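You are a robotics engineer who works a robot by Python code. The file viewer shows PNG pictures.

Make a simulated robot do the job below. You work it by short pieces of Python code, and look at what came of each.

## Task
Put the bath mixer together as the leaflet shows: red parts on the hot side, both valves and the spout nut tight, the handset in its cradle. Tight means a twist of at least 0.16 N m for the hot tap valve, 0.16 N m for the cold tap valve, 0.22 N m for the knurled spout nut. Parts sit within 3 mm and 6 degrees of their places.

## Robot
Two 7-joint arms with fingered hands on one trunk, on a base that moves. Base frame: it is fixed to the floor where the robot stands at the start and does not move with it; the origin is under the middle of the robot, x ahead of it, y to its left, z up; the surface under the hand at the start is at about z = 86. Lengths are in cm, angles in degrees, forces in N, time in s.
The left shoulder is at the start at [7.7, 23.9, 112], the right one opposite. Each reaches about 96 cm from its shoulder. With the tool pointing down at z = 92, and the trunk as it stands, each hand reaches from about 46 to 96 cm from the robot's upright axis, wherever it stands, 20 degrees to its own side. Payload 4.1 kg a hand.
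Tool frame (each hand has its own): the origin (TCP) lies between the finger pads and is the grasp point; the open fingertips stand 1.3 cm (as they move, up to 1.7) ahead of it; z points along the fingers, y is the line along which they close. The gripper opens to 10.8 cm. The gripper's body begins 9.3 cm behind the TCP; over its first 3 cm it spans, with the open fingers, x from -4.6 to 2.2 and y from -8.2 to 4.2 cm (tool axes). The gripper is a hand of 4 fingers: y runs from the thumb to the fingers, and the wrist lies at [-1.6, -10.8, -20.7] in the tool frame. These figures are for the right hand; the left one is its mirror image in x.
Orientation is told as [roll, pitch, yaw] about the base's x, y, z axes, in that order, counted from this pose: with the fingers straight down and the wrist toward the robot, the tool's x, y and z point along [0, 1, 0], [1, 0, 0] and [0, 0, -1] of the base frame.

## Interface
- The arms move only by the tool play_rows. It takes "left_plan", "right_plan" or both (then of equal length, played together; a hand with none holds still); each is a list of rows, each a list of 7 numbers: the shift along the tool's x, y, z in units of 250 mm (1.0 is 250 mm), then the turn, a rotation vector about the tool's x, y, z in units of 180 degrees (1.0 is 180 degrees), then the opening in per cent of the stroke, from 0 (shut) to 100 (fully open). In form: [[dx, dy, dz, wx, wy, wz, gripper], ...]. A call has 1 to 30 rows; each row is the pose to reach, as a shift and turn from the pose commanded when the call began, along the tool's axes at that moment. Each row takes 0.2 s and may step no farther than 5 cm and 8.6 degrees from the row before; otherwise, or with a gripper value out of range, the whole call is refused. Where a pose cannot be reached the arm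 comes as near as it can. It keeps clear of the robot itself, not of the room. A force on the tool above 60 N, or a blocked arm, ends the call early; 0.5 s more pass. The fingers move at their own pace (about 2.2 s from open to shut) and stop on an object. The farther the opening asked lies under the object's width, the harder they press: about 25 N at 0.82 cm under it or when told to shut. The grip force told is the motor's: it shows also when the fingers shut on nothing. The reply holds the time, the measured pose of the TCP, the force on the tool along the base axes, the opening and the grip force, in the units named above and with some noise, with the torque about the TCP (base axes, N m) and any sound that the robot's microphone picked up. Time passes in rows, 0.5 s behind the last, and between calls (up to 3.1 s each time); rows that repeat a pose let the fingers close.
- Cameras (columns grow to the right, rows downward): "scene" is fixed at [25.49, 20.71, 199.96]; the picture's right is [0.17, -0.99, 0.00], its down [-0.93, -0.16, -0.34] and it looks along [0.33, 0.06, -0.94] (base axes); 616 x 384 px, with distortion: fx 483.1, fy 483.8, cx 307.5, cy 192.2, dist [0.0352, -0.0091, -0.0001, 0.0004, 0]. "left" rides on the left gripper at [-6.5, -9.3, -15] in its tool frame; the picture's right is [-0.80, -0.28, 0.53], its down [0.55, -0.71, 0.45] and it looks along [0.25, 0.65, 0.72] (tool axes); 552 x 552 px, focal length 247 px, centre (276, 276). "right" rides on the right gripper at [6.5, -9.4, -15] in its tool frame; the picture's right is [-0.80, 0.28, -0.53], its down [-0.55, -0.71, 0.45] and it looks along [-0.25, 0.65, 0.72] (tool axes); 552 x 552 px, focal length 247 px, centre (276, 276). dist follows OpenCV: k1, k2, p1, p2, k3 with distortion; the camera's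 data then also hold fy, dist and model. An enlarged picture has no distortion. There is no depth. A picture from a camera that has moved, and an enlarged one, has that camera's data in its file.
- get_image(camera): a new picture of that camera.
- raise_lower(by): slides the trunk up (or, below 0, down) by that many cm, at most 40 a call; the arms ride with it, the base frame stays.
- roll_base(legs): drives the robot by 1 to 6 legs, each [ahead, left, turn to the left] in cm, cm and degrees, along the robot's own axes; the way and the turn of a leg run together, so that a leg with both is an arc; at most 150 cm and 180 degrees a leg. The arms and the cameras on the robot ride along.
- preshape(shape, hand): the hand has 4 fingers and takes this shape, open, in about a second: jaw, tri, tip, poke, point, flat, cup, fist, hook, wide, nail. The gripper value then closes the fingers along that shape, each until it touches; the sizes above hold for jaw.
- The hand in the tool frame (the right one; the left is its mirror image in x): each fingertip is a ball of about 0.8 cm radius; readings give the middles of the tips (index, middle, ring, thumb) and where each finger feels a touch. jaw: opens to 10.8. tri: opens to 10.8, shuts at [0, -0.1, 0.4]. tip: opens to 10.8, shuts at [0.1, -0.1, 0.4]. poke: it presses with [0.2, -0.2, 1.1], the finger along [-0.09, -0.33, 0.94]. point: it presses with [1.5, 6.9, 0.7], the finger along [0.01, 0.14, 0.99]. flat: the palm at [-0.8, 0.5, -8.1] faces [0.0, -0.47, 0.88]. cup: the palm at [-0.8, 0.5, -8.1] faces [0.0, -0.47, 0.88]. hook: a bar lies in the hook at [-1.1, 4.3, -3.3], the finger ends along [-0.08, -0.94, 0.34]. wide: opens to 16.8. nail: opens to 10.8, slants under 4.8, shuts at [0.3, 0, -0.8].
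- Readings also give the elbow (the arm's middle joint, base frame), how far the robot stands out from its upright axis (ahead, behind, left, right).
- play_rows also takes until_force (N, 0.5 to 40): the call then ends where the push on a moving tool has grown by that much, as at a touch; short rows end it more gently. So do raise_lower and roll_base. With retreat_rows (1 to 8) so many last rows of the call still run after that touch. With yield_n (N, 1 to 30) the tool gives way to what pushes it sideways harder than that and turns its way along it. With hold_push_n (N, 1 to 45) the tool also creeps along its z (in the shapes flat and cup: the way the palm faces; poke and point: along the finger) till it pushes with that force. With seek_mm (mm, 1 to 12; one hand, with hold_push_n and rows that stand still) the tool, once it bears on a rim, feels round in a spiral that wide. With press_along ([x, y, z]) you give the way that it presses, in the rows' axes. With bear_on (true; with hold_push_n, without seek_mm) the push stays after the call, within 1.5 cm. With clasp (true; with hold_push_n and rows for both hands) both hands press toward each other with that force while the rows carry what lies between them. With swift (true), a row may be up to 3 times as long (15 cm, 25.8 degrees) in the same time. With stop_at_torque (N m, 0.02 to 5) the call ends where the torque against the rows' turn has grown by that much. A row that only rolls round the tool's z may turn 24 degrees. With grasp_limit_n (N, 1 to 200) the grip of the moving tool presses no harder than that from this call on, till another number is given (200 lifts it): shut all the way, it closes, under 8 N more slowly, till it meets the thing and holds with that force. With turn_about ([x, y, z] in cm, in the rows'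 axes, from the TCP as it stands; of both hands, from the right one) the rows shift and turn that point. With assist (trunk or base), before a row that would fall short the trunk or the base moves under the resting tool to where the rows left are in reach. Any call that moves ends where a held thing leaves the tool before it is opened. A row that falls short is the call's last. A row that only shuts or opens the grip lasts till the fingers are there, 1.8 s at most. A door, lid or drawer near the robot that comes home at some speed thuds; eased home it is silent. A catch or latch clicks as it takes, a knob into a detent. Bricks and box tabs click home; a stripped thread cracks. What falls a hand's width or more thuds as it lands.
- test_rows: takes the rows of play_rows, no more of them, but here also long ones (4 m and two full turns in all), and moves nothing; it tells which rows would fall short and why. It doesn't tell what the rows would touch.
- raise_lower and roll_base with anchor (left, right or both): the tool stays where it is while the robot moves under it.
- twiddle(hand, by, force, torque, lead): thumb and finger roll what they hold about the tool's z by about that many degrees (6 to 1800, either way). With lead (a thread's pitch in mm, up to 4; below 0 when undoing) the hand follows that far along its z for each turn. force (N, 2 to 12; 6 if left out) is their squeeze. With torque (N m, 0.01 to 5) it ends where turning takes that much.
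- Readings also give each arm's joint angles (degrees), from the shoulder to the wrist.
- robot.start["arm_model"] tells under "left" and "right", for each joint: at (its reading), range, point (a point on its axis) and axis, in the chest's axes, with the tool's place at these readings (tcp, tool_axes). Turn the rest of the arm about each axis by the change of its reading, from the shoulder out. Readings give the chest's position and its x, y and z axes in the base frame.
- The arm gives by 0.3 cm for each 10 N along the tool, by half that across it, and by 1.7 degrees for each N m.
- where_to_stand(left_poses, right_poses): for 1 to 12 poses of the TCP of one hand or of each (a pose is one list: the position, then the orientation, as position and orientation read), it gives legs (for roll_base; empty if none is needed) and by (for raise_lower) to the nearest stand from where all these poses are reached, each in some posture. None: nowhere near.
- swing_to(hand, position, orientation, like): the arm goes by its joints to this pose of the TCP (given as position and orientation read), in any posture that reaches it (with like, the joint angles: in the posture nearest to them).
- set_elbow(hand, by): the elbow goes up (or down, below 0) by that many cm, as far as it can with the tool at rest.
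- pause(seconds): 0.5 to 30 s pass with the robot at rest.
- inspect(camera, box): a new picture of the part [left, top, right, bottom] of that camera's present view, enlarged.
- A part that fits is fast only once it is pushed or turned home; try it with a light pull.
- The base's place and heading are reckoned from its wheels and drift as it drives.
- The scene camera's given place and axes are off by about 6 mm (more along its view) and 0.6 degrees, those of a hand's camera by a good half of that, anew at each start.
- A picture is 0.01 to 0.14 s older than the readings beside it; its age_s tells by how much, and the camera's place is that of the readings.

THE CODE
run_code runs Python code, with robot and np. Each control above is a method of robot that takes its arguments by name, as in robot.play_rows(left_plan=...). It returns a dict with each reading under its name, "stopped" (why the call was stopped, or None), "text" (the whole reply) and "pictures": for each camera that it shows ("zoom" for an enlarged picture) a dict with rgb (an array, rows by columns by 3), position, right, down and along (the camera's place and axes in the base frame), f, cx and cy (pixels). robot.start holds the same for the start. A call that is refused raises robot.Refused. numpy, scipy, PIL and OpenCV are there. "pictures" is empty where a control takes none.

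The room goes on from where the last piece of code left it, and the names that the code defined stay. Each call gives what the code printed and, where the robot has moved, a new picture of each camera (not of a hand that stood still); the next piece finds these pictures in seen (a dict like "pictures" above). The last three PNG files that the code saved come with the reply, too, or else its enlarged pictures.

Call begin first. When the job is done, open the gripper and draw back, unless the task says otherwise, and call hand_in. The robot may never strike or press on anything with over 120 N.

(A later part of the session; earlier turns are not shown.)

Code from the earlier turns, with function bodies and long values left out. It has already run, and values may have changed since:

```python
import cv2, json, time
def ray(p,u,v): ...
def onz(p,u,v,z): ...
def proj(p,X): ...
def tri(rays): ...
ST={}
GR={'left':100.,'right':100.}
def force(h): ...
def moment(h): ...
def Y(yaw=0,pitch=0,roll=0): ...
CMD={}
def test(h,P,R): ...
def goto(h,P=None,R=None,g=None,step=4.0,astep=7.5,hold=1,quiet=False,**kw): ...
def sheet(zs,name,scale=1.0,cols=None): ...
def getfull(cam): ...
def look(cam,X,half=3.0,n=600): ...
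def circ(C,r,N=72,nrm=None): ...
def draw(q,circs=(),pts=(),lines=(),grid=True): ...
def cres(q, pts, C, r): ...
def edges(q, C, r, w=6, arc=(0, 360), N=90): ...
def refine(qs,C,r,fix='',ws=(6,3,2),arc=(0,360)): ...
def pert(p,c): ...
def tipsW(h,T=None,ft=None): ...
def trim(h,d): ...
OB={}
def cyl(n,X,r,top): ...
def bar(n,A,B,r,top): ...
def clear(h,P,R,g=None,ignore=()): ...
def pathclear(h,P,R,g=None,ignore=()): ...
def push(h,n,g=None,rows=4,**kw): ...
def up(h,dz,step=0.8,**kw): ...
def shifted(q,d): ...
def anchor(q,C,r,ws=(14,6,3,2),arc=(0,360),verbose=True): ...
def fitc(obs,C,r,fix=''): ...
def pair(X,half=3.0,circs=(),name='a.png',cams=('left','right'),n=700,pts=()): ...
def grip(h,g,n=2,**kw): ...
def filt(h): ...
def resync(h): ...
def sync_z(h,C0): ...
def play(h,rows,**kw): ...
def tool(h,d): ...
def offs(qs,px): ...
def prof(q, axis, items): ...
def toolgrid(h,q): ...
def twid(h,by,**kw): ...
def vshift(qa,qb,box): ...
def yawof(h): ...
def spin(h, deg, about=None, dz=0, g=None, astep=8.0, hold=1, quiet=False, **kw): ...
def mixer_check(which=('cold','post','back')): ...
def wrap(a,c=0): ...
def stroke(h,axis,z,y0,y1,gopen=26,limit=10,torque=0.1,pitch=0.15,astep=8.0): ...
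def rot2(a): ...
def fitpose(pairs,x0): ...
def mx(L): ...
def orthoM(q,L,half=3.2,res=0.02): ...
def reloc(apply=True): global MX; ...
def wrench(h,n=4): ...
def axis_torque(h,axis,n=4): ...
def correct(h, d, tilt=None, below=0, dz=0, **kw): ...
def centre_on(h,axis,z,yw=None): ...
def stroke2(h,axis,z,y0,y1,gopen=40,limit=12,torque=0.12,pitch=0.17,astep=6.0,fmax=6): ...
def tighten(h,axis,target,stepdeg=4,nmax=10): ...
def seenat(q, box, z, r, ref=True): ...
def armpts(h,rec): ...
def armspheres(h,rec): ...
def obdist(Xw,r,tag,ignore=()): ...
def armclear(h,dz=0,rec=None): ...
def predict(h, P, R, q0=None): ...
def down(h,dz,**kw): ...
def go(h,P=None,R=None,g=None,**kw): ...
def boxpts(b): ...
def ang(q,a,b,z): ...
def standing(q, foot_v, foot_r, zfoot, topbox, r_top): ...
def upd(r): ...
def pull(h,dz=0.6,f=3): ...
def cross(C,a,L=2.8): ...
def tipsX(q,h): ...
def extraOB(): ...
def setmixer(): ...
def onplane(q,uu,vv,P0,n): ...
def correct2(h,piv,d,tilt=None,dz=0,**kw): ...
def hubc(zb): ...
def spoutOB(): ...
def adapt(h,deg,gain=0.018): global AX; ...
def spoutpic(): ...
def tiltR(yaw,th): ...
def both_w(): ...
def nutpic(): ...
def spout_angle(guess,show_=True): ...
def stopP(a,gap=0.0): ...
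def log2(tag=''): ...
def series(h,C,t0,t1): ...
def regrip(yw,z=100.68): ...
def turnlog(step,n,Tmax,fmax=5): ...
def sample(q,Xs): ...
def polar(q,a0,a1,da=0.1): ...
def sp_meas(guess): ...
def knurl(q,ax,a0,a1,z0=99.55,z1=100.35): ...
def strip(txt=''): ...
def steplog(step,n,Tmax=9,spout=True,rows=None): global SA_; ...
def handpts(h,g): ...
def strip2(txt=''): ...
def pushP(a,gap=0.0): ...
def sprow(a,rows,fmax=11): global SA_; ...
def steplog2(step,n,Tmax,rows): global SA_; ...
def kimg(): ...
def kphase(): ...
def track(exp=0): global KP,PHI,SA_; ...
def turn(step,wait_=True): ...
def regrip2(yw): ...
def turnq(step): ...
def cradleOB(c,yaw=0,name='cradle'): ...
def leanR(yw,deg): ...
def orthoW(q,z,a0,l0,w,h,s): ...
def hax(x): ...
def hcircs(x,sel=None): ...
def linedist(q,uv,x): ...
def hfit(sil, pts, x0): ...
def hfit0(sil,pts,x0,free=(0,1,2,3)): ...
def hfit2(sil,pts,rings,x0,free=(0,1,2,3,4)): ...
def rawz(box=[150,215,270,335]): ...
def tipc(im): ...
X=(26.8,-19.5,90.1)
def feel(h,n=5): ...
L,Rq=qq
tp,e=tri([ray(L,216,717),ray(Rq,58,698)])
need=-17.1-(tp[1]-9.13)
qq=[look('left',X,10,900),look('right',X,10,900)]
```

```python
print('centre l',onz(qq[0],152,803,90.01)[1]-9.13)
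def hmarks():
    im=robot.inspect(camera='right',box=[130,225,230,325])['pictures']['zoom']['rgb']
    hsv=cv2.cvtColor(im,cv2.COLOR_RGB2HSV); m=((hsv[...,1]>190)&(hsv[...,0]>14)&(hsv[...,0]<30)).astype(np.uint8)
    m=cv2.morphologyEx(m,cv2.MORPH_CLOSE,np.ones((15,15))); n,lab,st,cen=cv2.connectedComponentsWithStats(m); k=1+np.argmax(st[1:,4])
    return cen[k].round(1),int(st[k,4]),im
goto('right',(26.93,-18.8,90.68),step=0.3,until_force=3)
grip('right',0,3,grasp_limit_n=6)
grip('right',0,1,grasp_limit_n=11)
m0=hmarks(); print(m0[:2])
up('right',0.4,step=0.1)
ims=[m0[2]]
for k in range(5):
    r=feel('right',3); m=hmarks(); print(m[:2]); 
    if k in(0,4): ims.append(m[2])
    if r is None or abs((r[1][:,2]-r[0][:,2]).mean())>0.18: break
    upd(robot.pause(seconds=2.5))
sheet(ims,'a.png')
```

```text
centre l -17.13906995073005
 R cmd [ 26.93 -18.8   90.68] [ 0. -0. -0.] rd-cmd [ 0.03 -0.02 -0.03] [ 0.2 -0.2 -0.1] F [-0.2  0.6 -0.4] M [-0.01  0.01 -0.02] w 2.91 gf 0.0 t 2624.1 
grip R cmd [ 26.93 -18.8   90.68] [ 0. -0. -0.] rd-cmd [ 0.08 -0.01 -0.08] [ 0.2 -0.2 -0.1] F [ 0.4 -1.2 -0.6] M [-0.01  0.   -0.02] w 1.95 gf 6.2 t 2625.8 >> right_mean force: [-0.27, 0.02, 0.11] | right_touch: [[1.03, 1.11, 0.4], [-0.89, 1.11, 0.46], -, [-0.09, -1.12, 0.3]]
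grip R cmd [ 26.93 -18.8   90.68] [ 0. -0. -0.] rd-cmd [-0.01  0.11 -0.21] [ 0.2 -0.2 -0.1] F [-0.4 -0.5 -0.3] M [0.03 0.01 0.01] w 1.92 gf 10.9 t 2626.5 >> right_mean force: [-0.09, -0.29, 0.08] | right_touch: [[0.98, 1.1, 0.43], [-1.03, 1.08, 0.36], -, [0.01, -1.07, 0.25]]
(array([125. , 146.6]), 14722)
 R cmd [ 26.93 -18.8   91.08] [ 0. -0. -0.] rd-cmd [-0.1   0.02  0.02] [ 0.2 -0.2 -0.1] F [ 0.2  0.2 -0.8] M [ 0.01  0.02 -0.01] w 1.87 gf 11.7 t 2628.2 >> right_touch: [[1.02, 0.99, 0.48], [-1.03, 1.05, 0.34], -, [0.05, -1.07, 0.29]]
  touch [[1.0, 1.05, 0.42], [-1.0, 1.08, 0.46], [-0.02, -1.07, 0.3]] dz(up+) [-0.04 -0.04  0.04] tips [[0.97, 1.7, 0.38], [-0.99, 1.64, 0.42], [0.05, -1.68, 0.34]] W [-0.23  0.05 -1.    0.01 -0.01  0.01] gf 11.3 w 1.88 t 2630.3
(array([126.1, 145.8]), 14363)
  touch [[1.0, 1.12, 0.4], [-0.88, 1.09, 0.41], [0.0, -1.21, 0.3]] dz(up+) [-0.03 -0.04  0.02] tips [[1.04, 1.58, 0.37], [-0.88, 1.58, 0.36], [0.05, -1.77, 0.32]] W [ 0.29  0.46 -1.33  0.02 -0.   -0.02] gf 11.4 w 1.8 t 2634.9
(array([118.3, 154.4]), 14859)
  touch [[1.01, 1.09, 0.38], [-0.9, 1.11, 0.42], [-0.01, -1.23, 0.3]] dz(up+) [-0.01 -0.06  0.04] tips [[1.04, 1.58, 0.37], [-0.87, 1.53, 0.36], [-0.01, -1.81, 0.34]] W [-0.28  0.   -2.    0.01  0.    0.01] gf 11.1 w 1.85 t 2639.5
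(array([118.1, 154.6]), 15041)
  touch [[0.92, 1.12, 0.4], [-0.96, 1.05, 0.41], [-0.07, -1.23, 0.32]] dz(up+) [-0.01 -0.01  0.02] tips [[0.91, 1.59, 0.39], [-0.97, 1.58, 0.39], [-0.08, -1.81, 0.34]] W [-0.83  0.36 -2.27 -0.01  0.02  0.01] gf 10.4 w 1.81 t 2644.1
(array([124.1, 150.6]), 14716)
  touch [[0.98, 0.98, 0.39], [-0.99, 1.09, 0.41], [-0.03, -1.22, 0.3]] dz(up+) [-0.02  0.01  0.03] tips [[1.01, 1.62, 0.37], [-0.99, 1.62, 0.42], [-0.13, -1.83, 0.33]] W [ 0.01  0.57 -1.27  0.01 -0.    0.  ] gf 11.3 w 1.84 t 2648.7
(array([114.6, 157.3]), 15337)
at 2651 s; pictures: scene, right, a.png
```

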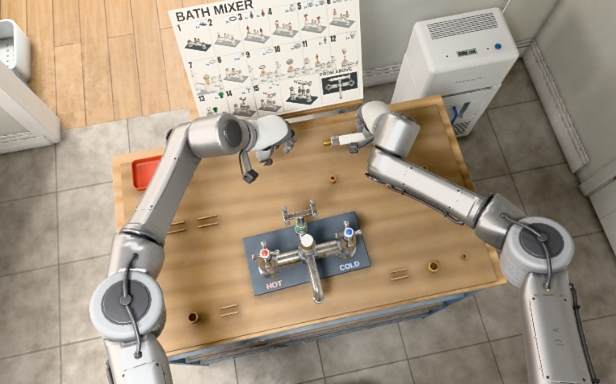

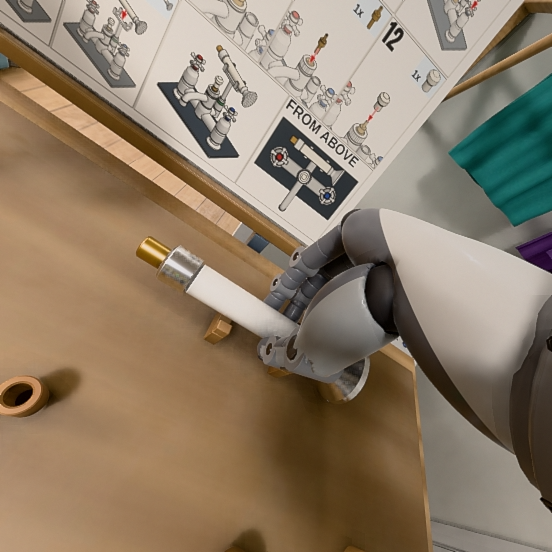

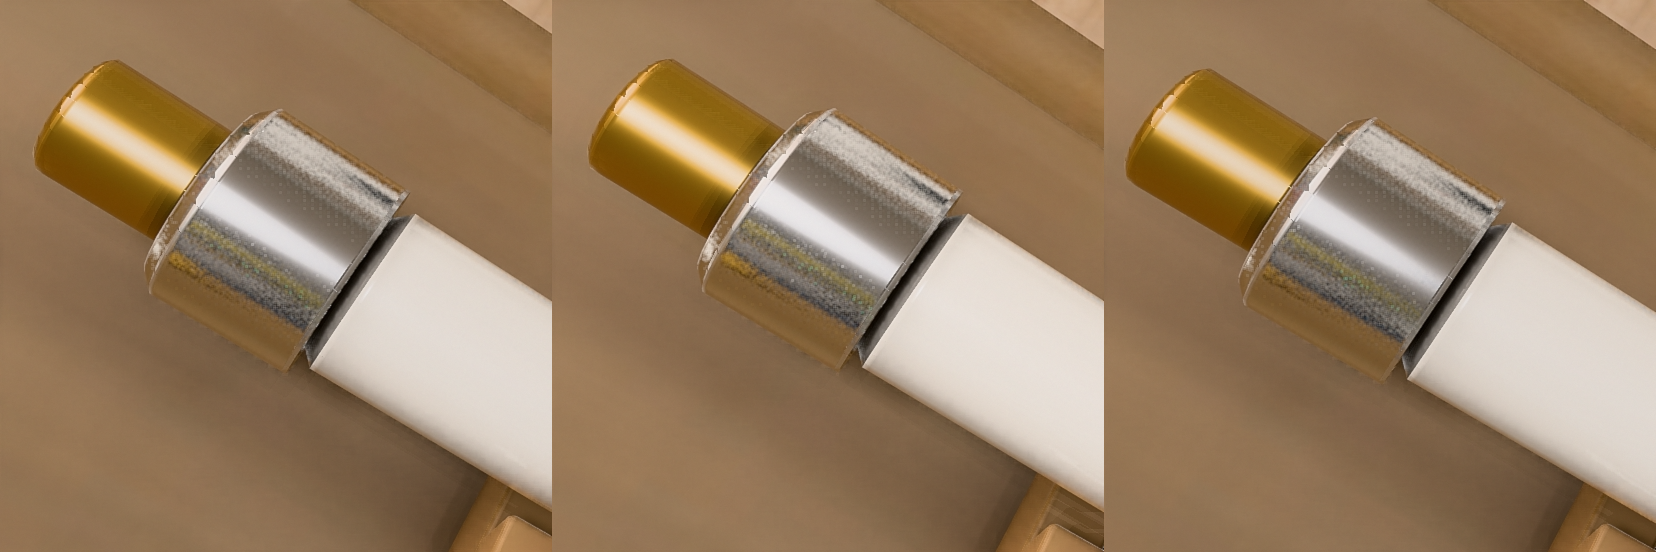

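```python
go('left',(20,16,107),Y(-60)); go('left',(13.5,23,104),Y(-62))
up('right',1.0,step=0.2)
for k in range(2):
    r=feel('right',3); m=hmarks(); print(m[:2])
    upd(robot.pause(seconds=2.0)); print(ST['right_mean force'])
m=hmarks(); print(m[:2])
P=np.array([5.45,2.25,110.5]); print(test('right',P,Y(2.4)).split('\n')[0]); 
print(clear('right',(5.45,2.25,106.2),Y(2.4),g=26))
```

```text
L cmd [ 20.02  16.01 107.  ] [  0.  -0. -60.] rd-cmd [0.13 0.05 0.01] [-0.1 -0.3 -0.5] F [ 0.2 -1.1 -0.4] M [-0.01 -0.03 -0.01] w 3.21 gf 0.1 t 2652.8 >> right_touch: [[0.89, 1.1, 0.34], [-1.06, 1.11, 0.44], -, [-0.03, -1.19, 0.3]]
 L cmd [ 13.5   22.99 104.  ] [  0.  -0. -62.] rd-cmd [ 0.03 -0.07  0.  ] [ 0.1 -0.2 -0.1] F [-0.3 -0.5 -0.1] M [0.02 0.05 0.02] w 3.21 gf 0.1 t 2654.1 >> right_touch: [[0.9, 1.13, 0.42], [-1.01, 1.08, 0.35], -, [-0.11, -1.21, 0.38]]
 R cmd [ 26.93 -18.8   92.08] [ 0. -0. -0.] rd-cmd [ 0.02  0.02 -0.03] [ 0.2 -0.2 -0.1] F [ 0.4 -0.3 -2.7] M [-0.03  0.   -0.01] w 1.82 gf 11.0 t 2656.6 >> right_touch: [[0.93, 1.08, 0.37], [-1.12, 1.1, 0.35], -, [-0.08, -1.16, 0.22]]
  touch [[0.94, 1.11, 0.44], [-0.96, 1.12, 0.4], [-0.08, -1.2, 0.3]] dz(up+) [-0.17  0.    0.03] tips [[0.84, 1.63, 0.27], [-1.04, 1.58, 0.4], [-0.13, -1.83, 0.33]] W [-0.36 -0.18 -2.23 -0.02  0.03  0.  ] gf 10.9 w 1.77 t 2658.7
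(array([122.6, 153.1]), 14601)
[-0.02, 0.04, -1.69]
  touch [[1.0, 1.06, 0.41], [-0.95, 1.08, 0.41], [-0.02, -1.2, 0.3]] dz(up+) [-0.03 -0.03  0.01] tips [[0.94, 1.61, 0.38], [-0.99, 1.58, 0.38], [-0.1, -1.81, 0.31]] W [ 0.12 -0.15 -1.87 -0.03  0.02 -0.01] gf 10.8 w 1.82 t 2662.8
(array([121.8, 149.2]), 15073)
[-0.07, 0.0, -1.7]
(array([117.7, 155.2]), 15099)
every row is in reach
[(0.38, 'cradleM', 'index'), (1.78, 'dpin', 'thumb'), (4.45, 'post', 'thumb')]
at 2665 s; pictures: scene, right, left, 4508_zoom.png, 4513_zoom.png, 4515_zoom.png
```

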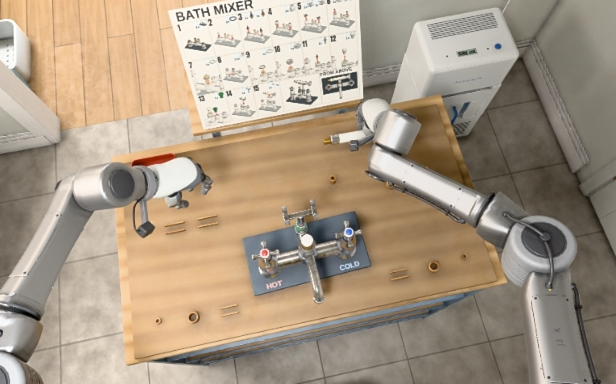

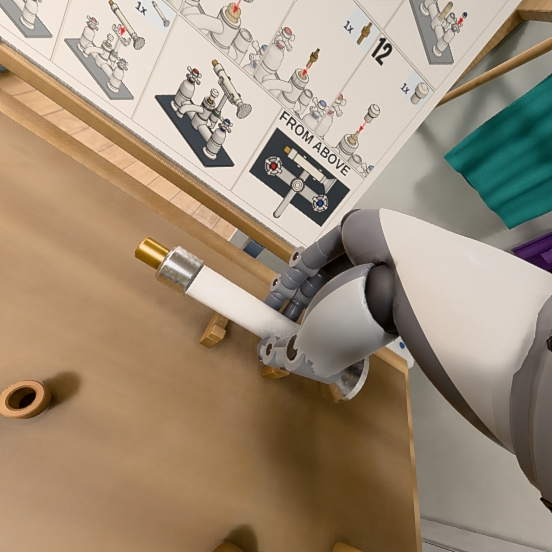

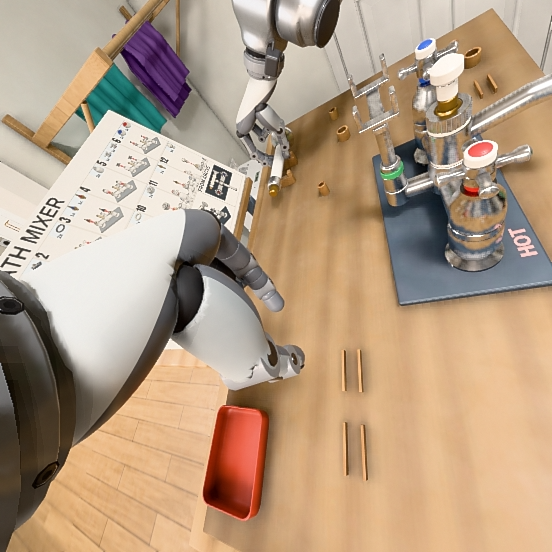

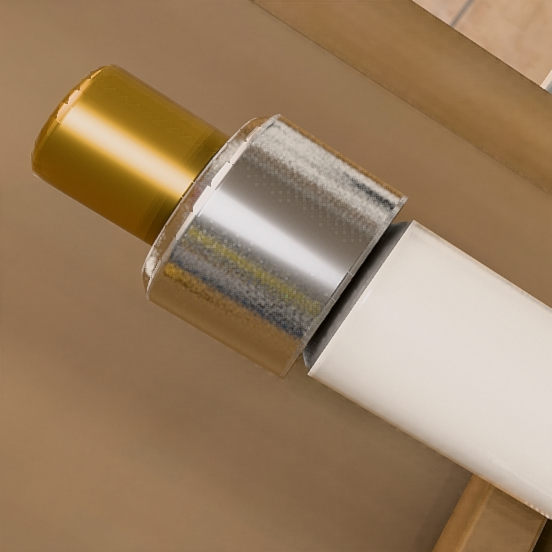

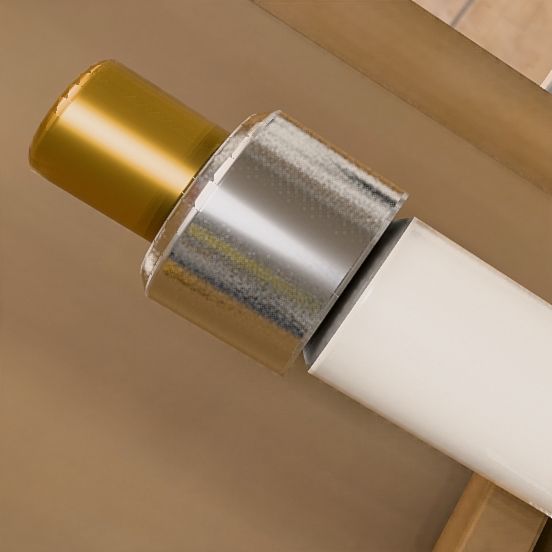

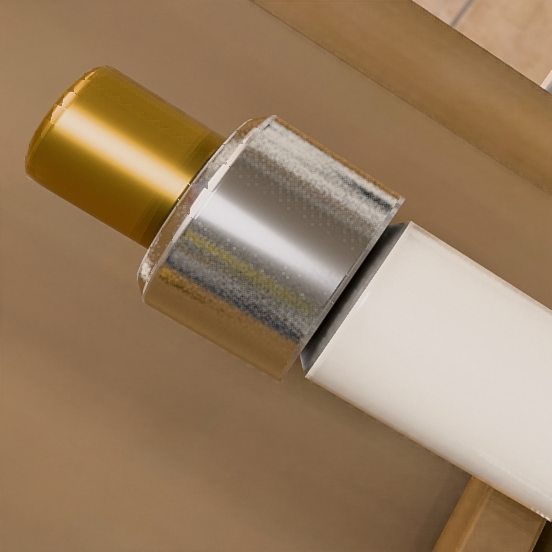

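```python
del OB['handset']
go('right',(26,-17,99),Y(1),step=1.2)
go('right',(15,2.2,110.5),Y(2.4),step=1.6)
print(hmarks()[:2])
go('right',(5.47,2.2,110.5),Y(2.4),step=1.2)
go('right',(5.47,2.2,108.3),Y(2.4),step=0.5,until_force=3)
print(hmarks()[:2])
qq=pair((5.3,3.5,107),7,n=900)
```

```text
R cmd [ 26.   -16.99  99.  ] [ 0. -0.  1.] rd-cmd [0.03 0.05 0.02] [ 0.2 -0.1 -0.1] F [-0.3  0.4 -0.7] M [0.04 0.03 0.01] w 1.78 gf 11.3 t 2666.9 >> right_touch: [[1.0, 1.07, 0.38], [-0.9, 1.1, 0.38], -, [-0.01, -1.17, 0.31]]
 R cmd [ 14.99   2.19 110.5 ] [-0.  -0.   2.4] rd-cmd [-0.12 -0.11 -0.04] [ 0.  -0.2 -0.2] F [-0.9 -0.5 -0.5] M [ 0.04  0.   -0.02] w 1.82 gf 11.3 t 2670.8 >> right_touch: [[1.01, 1.03, 0.45], [-0.88, 1.09, 0.38], -, [0.03, -1.17, 0.3]]
(array([102.4, 160.7]), 13383)
 R cmd [  5.47   2.2  110.5 ] [0.  0.  2.4] rd-cmd [-0.04 -0.17  0.02] [ 0.  -0.2 -0.2] F [ 0.1 -0.9 -2.4] M [-0.01 -0.01 -0.01] w 1.81 gf 11.1 t 2673.1 >> right_touch: [[0.89, 1.16, 0.41], [-0.95, 1.1, 0.43], -, [0.03, -1.17, 0.34]]
 R cmd [  5.46   2.2  108.3 ] [-0.  -0.   2.4] rd-cmd [-0.13 -0.01  0.  ] [ 0.  -0.2 -0.2] F [ 0.2 -0.2 -1.4] M [ 0.01 -0.01 -0.01] w 1.86 gf 11.4 t 2675.5 >> right_touch: [[0.89, 1.13, 0.39], [-1.05, 1.11, 0.37], -, [-0.04, -1.16, 0.25]]
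(array([118.5, 142.1]), 13766)
at 2676 s; pictures: scene, right, a.png
```

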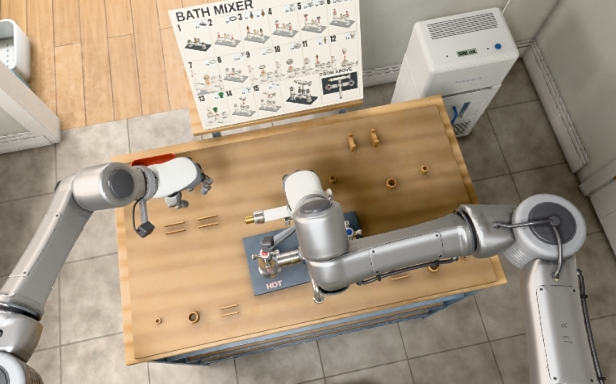

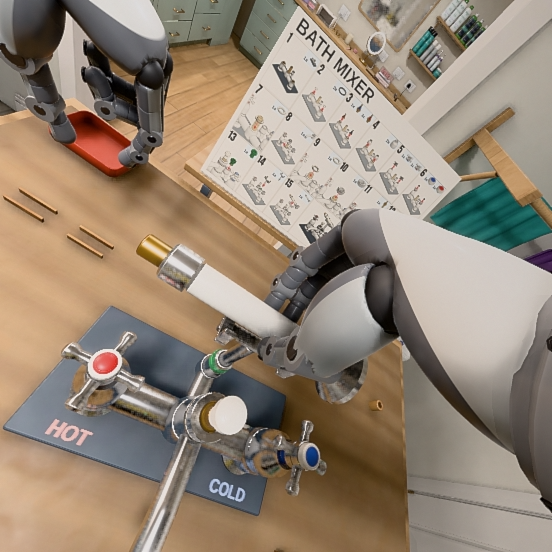

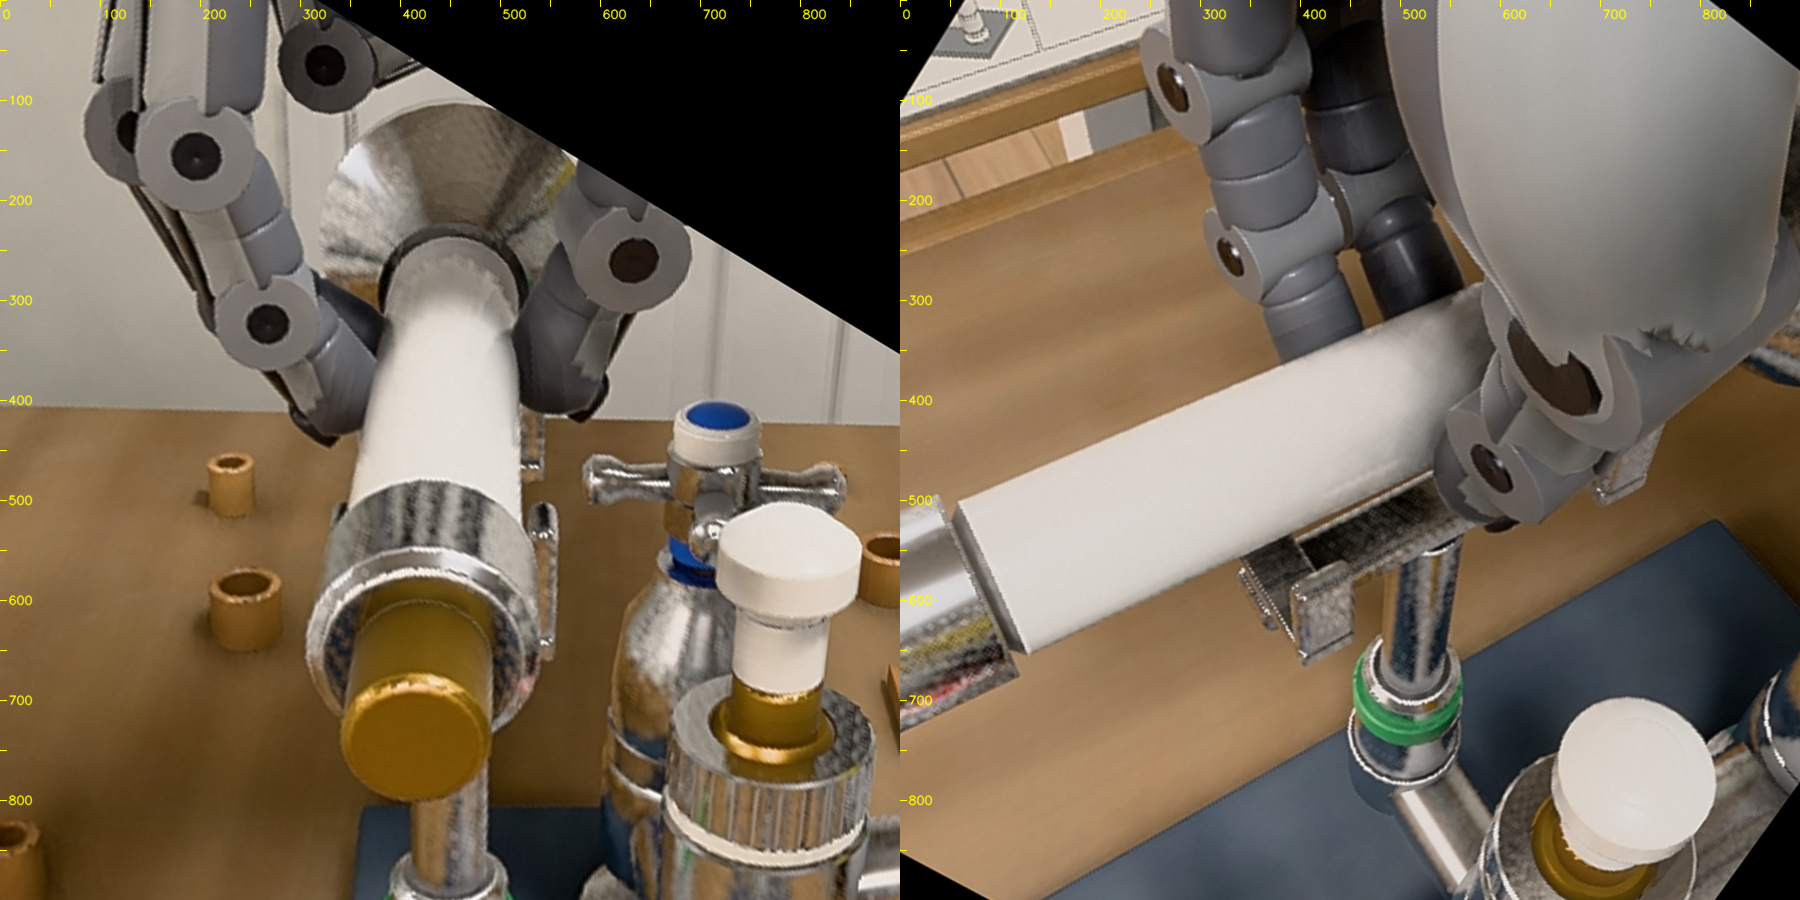

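```python
L,Rq=qq
sil=[(L,(357,462),1.14),(L,(380,350),1.14),(L,(521,470),1.14),(L,(519,330),1.14),(Rq,(80,492),1.14),(Rq,(560,293),1.14),(Rq,(145,646),1.14),(Rq,(520,474),1.14)]
pts=[(L,(416,745),-9.13),(Rq,(95,578),-5.31)]
rings=[(L,(320,232),8.3,2.7),(L,(450,101),8.6,2.7),(L,(305,650),-7.35,1.3),(L,(540,655),-7.35,1.3)]
x,e=hfit2(sil,pts,rings,np.array([5.3,3.8,107.9,3,0.])); print(x,e)
B,eb=tri([ray(L,544,520),ray(Rq,422,579)]); print('B',B,eb)
u=hax(x); n=np.cross(u,[0,0,1]); n/=np.linalg.norm(n); 
print('axis offset from B',(x[:3]-B)@n*np.sign(n[0]),'(want 1.5); s of B',(B-x[:3])@u)
o,d=ray(L,533,440); t=(-1.3-o[1])/d[1]; D=o+t*d; print('D',D,(x[:3]-D)@n*np.sign(n[0]))
o,d=ray(L,544,580); t=(B[1]-o[1])/d[1]; B2=o+t*d; print('B2',B2,(x[:3]-B2)@n*np.sign(n[0]))
sheet([draw(q,hcircs(x,(0,4,5,7,11))) for q in qq],'a.png')
```

```text
[  5.34   3.75 107.77   2.03  -1.67] [ 0.04  0.01 -0.   -0.01 -0.01 -0.06  0.03  0.08 -0.05 -0.01  0.01  0.02  0.03  0.02  0.03  0.06  0.08  0.03]
B [  3.77   4.78 106.47] [0.03556613914230635, 0.03556613914230806]
axis offset from B 1.539339888176269 (want 1.5); s of B -1.0421857222274196
D [  4.08  -1.3  104.9 ] 1.4452599732089155
B2 [  3.77   4.78 105.46] 1.5333094406487773
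at 2676 s; pictures: a.png
```

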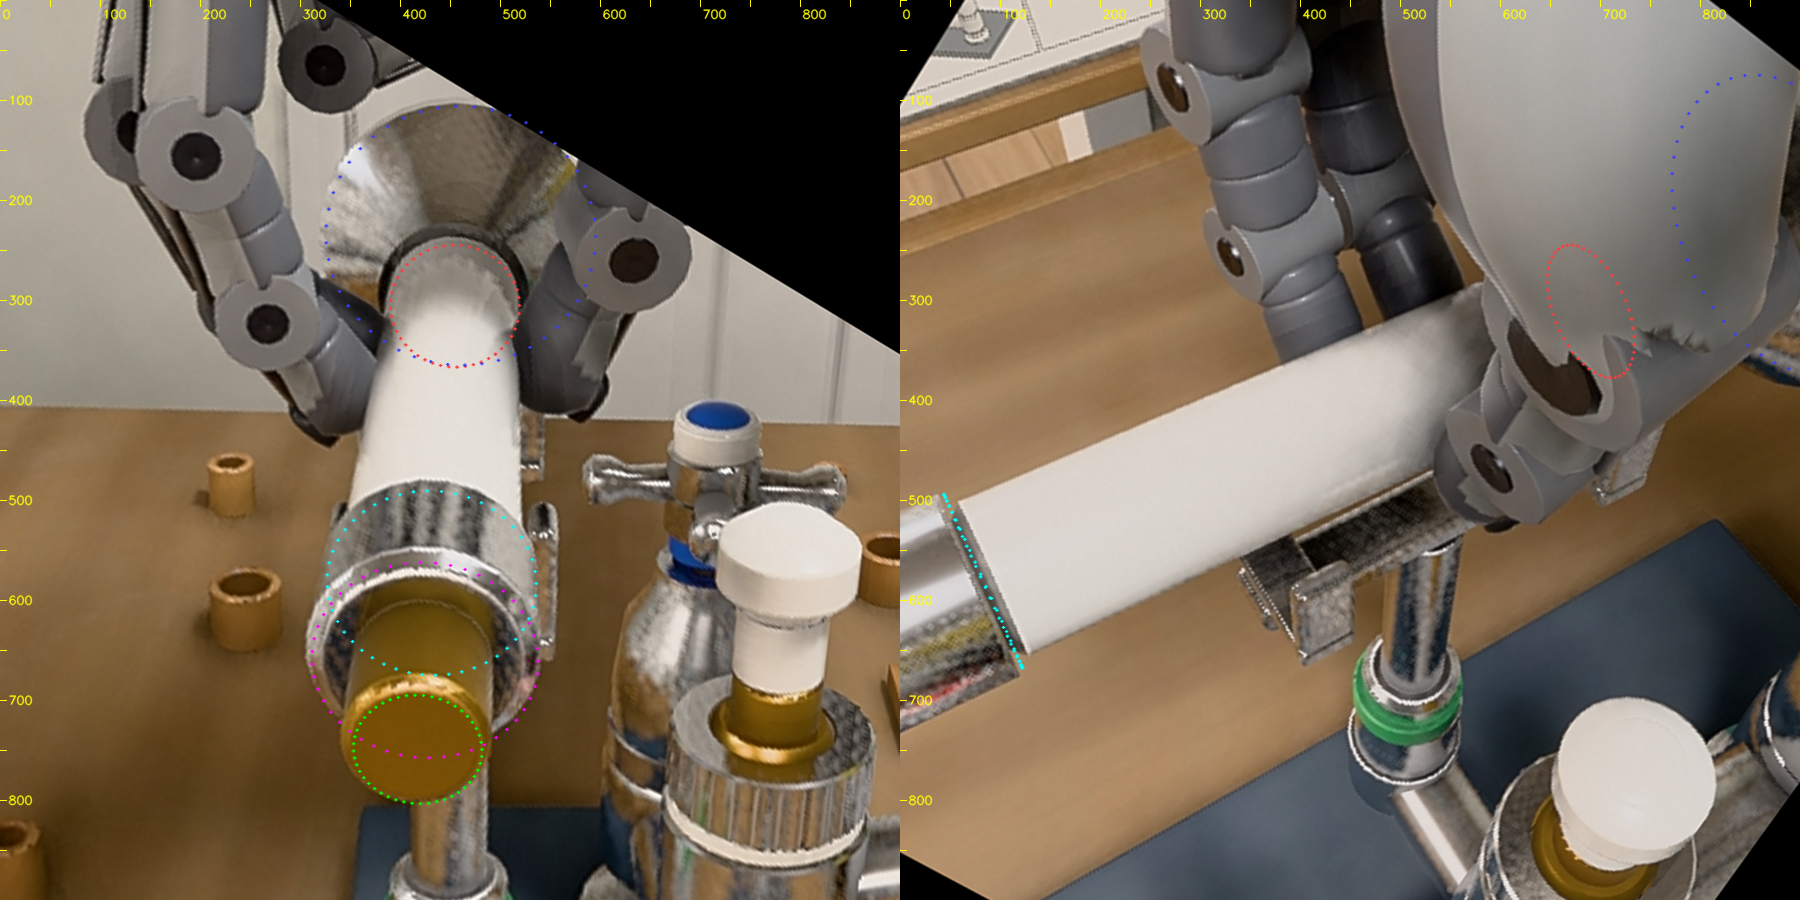

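```python
goto('right',(5.50,1.33,108.3),Y(3.0),step=0.3)
down('right',1.3,step=0.12,until=1.8)
qq=pair((5.3,2.5,106),6,n=900)
```

```text
R cmd [  5.5    1.33 108.3 ] [0. 0. 3.] rd-cmd [-0.03 -0.04 -0.13] [-0.1 -0.1 -0.2] F [ 0.3  0.6 -1.1] M [0.02 0.   0.  ] w 1.86 gf 10.9 t 2676.8 >> right_touch: [[0.92, 1.16, 0.4], [-0.97, 1.06, 0.43], -, [-0.14, -1.16, 0.32]]
down R cmd [  5.5    1.33 107.  ] [0. 0. 3.] rd-cmd [ 0.07 -0.23 -0.08] [-0.1 -0.1 -0.2] F [ 0.2  0.2 -2.2] M [-0.01  0.    0.02] w 1.86 gf 11.1 t 2679.9 >> right_mean force: [-0.45, -0.1, -1.56] | right_touch: [[1.08, 0.93, 0.38], [-1.02, 1.06, 0.37], -, [0.0, -1.15, 0.33]]
at 2680 s; pictures: scene, right, a.png
```

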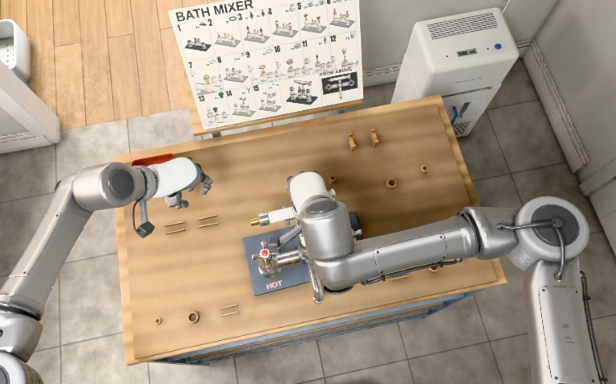

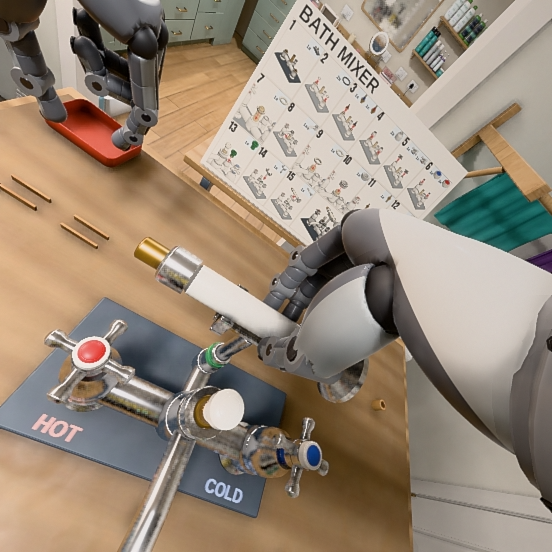

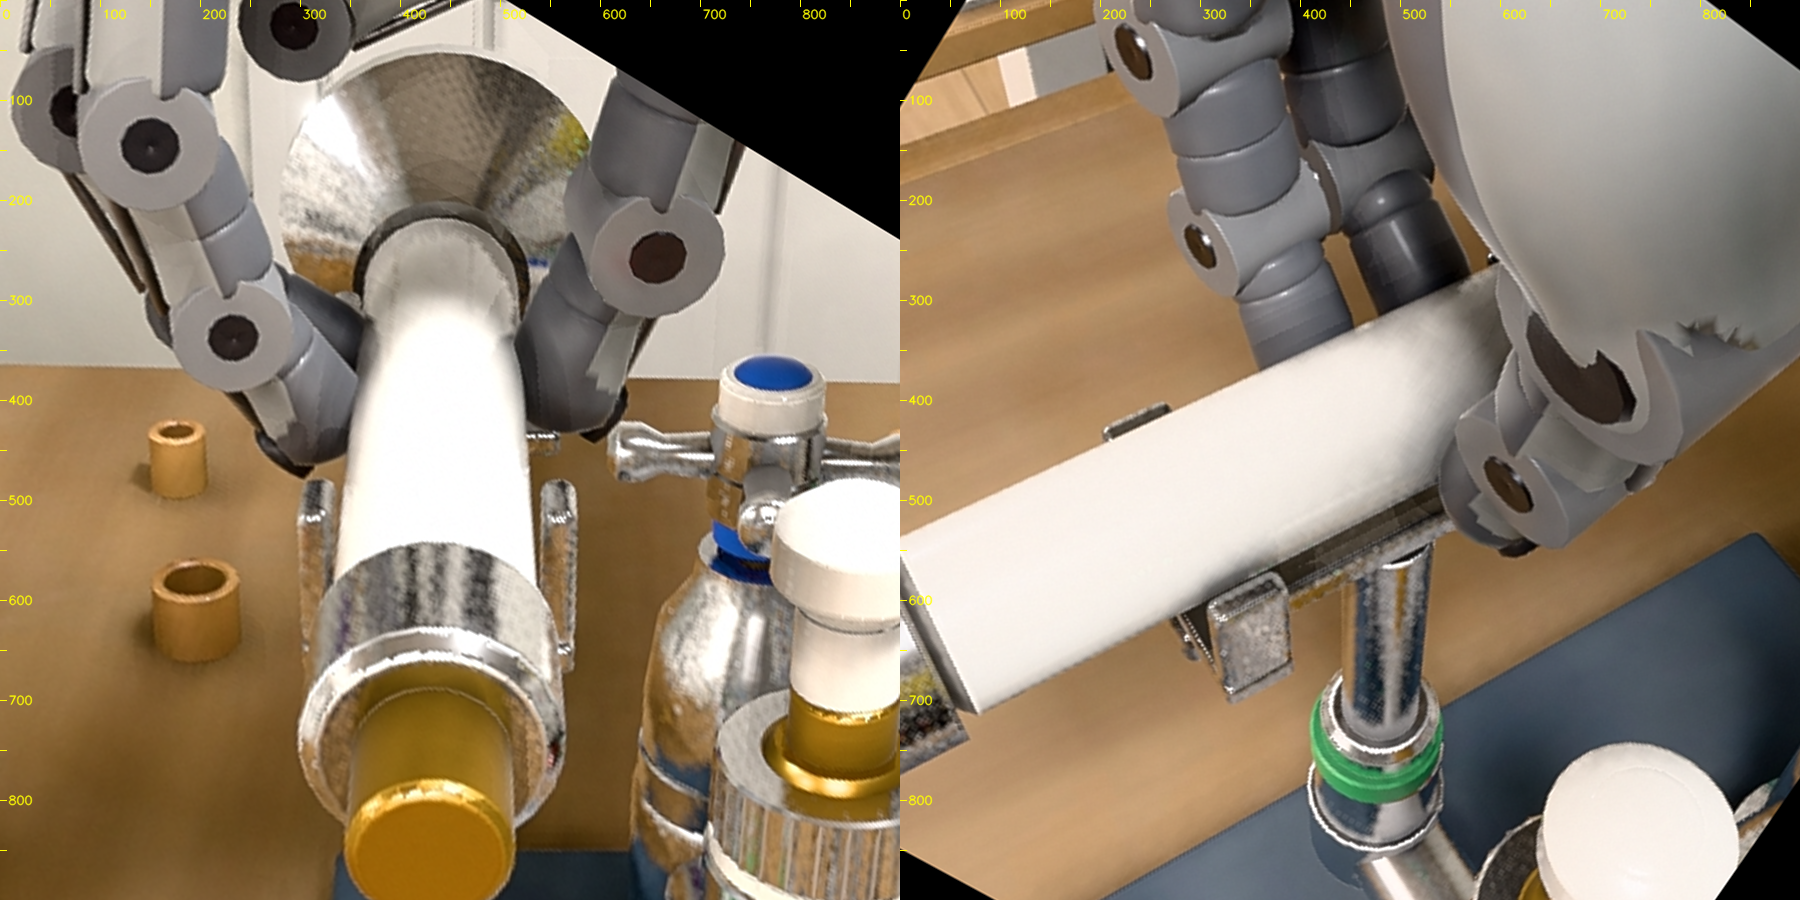

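```python
down('right',1.0,step=0.06,until=2.0)
print(wrench('right',4))
qq=pair((5.3,2.5,105.5),6,n=900)
```

```text
down R cmd [  5.5    1.33 106.12] [0. 0. 3.] rd-cmd [-0.08 -0.02  0.  ] [-0.1 -0.1 -0.2] F [ 0.4  1.5 -0.3] M [ 0.03  0.01 -0.02] w 1.87 gf 10.9 t 2683.7 >> right_touch: [[0.97, 1.0, 0.46], [-1.03, 1.13, 0.35], -, [0.01, -1.26, 0.23]] | stopped in row 16 (right hand): the force on the tool changed by as much as was asked; the commanded pose now lies on the row's line, as far along as the tool got
(array([-0.1 ,  0.38, -0.4 ]), array([-0.01, -0.01,  0.02]))
at 2686 s; pictures: scene, right, a.png
```

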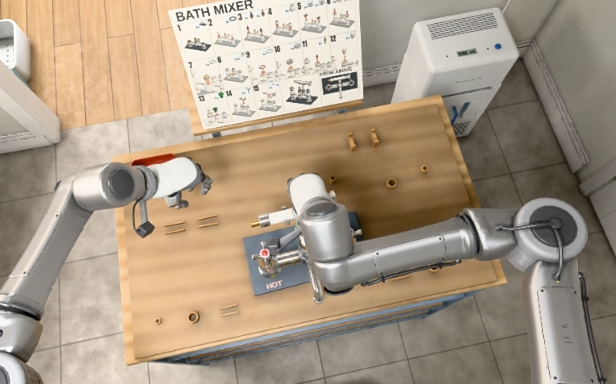

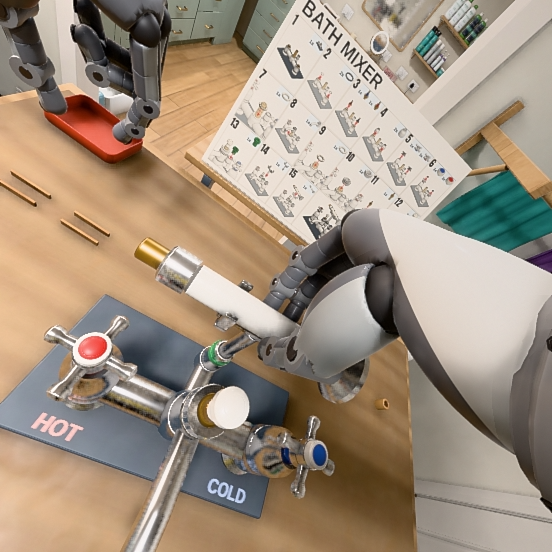

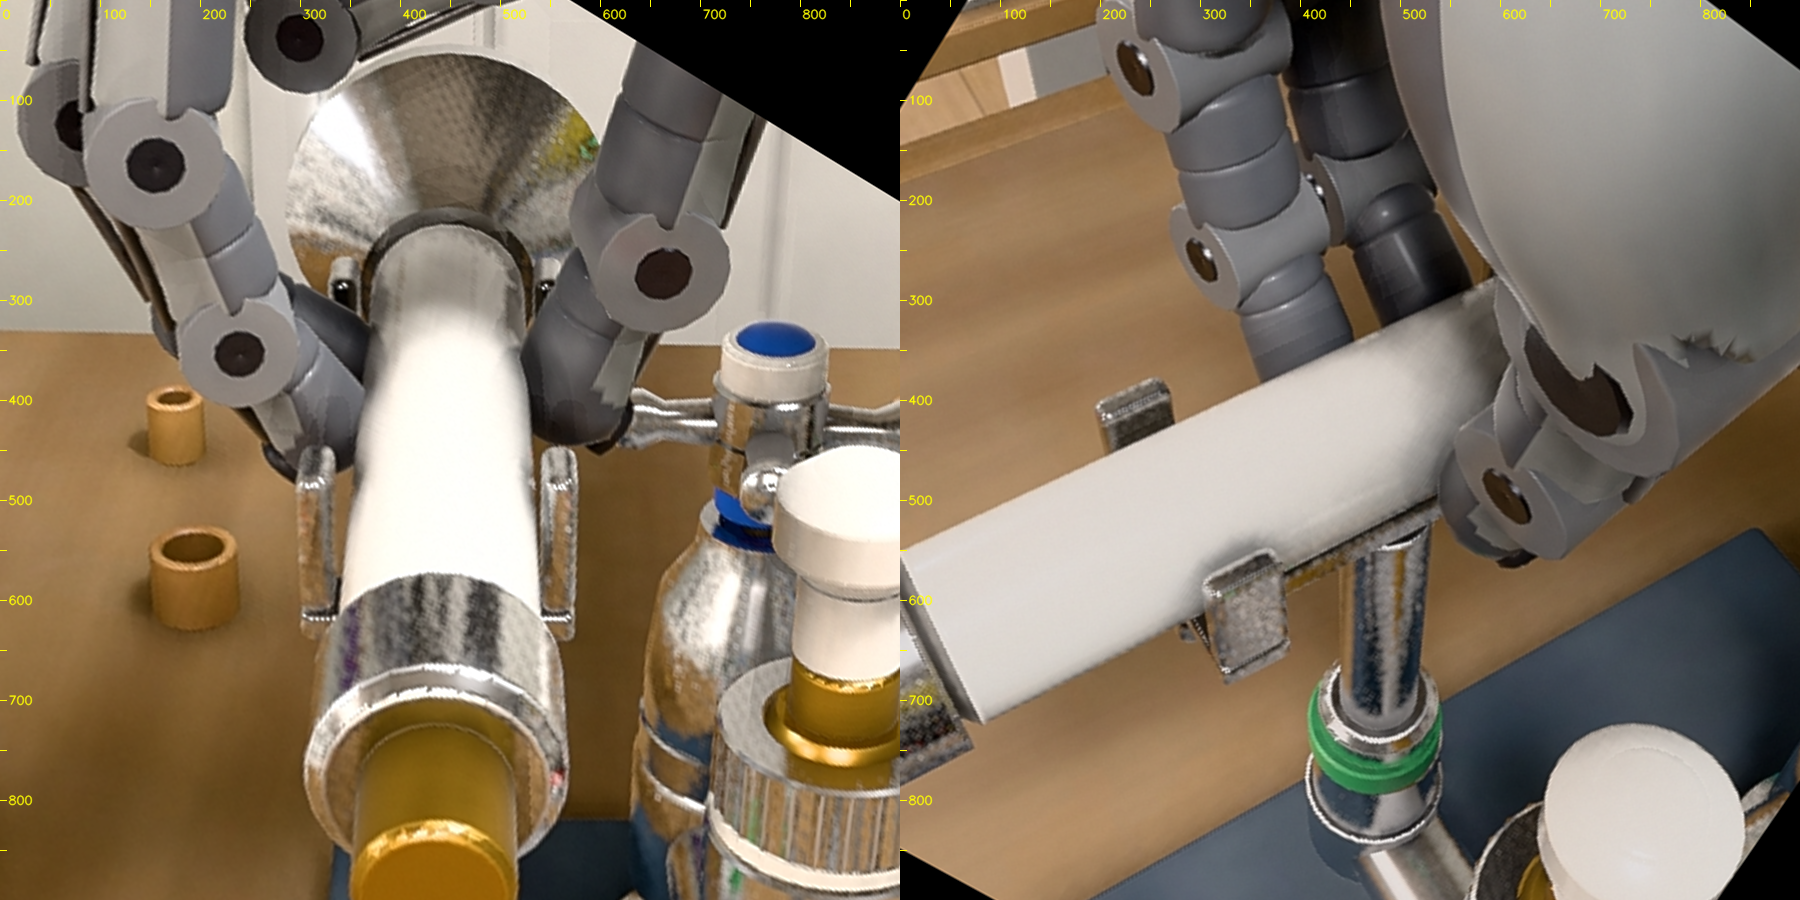

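```python
grip('right',27,2)
uc=np.array([np.sin(np.radians(2.8)),-np.cos(np.radians(2.8)),0])   # toward cold
goto('right',CMD['right'][0]-uc*0.95+[0,0,0.08],step=0.15,until_force=2)
def orthoH(q,z,c=np.array([5.41,1.74,0]),w=1100,h=400,s=0.02):
    U,V=np.meshgrid(np.arange(w),np.arange(h)); na=np.array([-uc[1],uc[0],0])
    X=(np.r_[c[:2],z]+((U-w/2)*s)[...,None]*uc+((h/2-V)*s)[...,None]*na).reshape(-1,3)
    p=proj(q,X).reshape(h,w,2).astype(np.float32); return cv2.remap(q['rgb'],p[...,0],p[...,1],cv2.INTER_CUBIC)
qq=pair((5.2,6.0,105.8),5,n=900)
```

```text
grip R cmd [  5.5    1.33 106.12] [0. 0. 3.] rd-cmd [-0.08 -0.05  0.01] [-0.1 -0.1 -0.2] F [-0.1  0.1  0.9] M [ 0.03 -0.    0.  ] w 2.87 gf 0.0 t 2687.3 >> right_mean force: [0.12, 0.09, 0.13]
 R cmd [  5.45   2.28 106.2 ] [0. 0. 3.] rd-cmd [-0.06 -0.02  0.11] [-0.1 -0.1 -0.2] F [-0.2  0.7  0.9] M [-0.03  0.06  0.02] w 2.87 gf 0.1 t 2689.1
at 2689 s; pictures: scene, right, a.png
```

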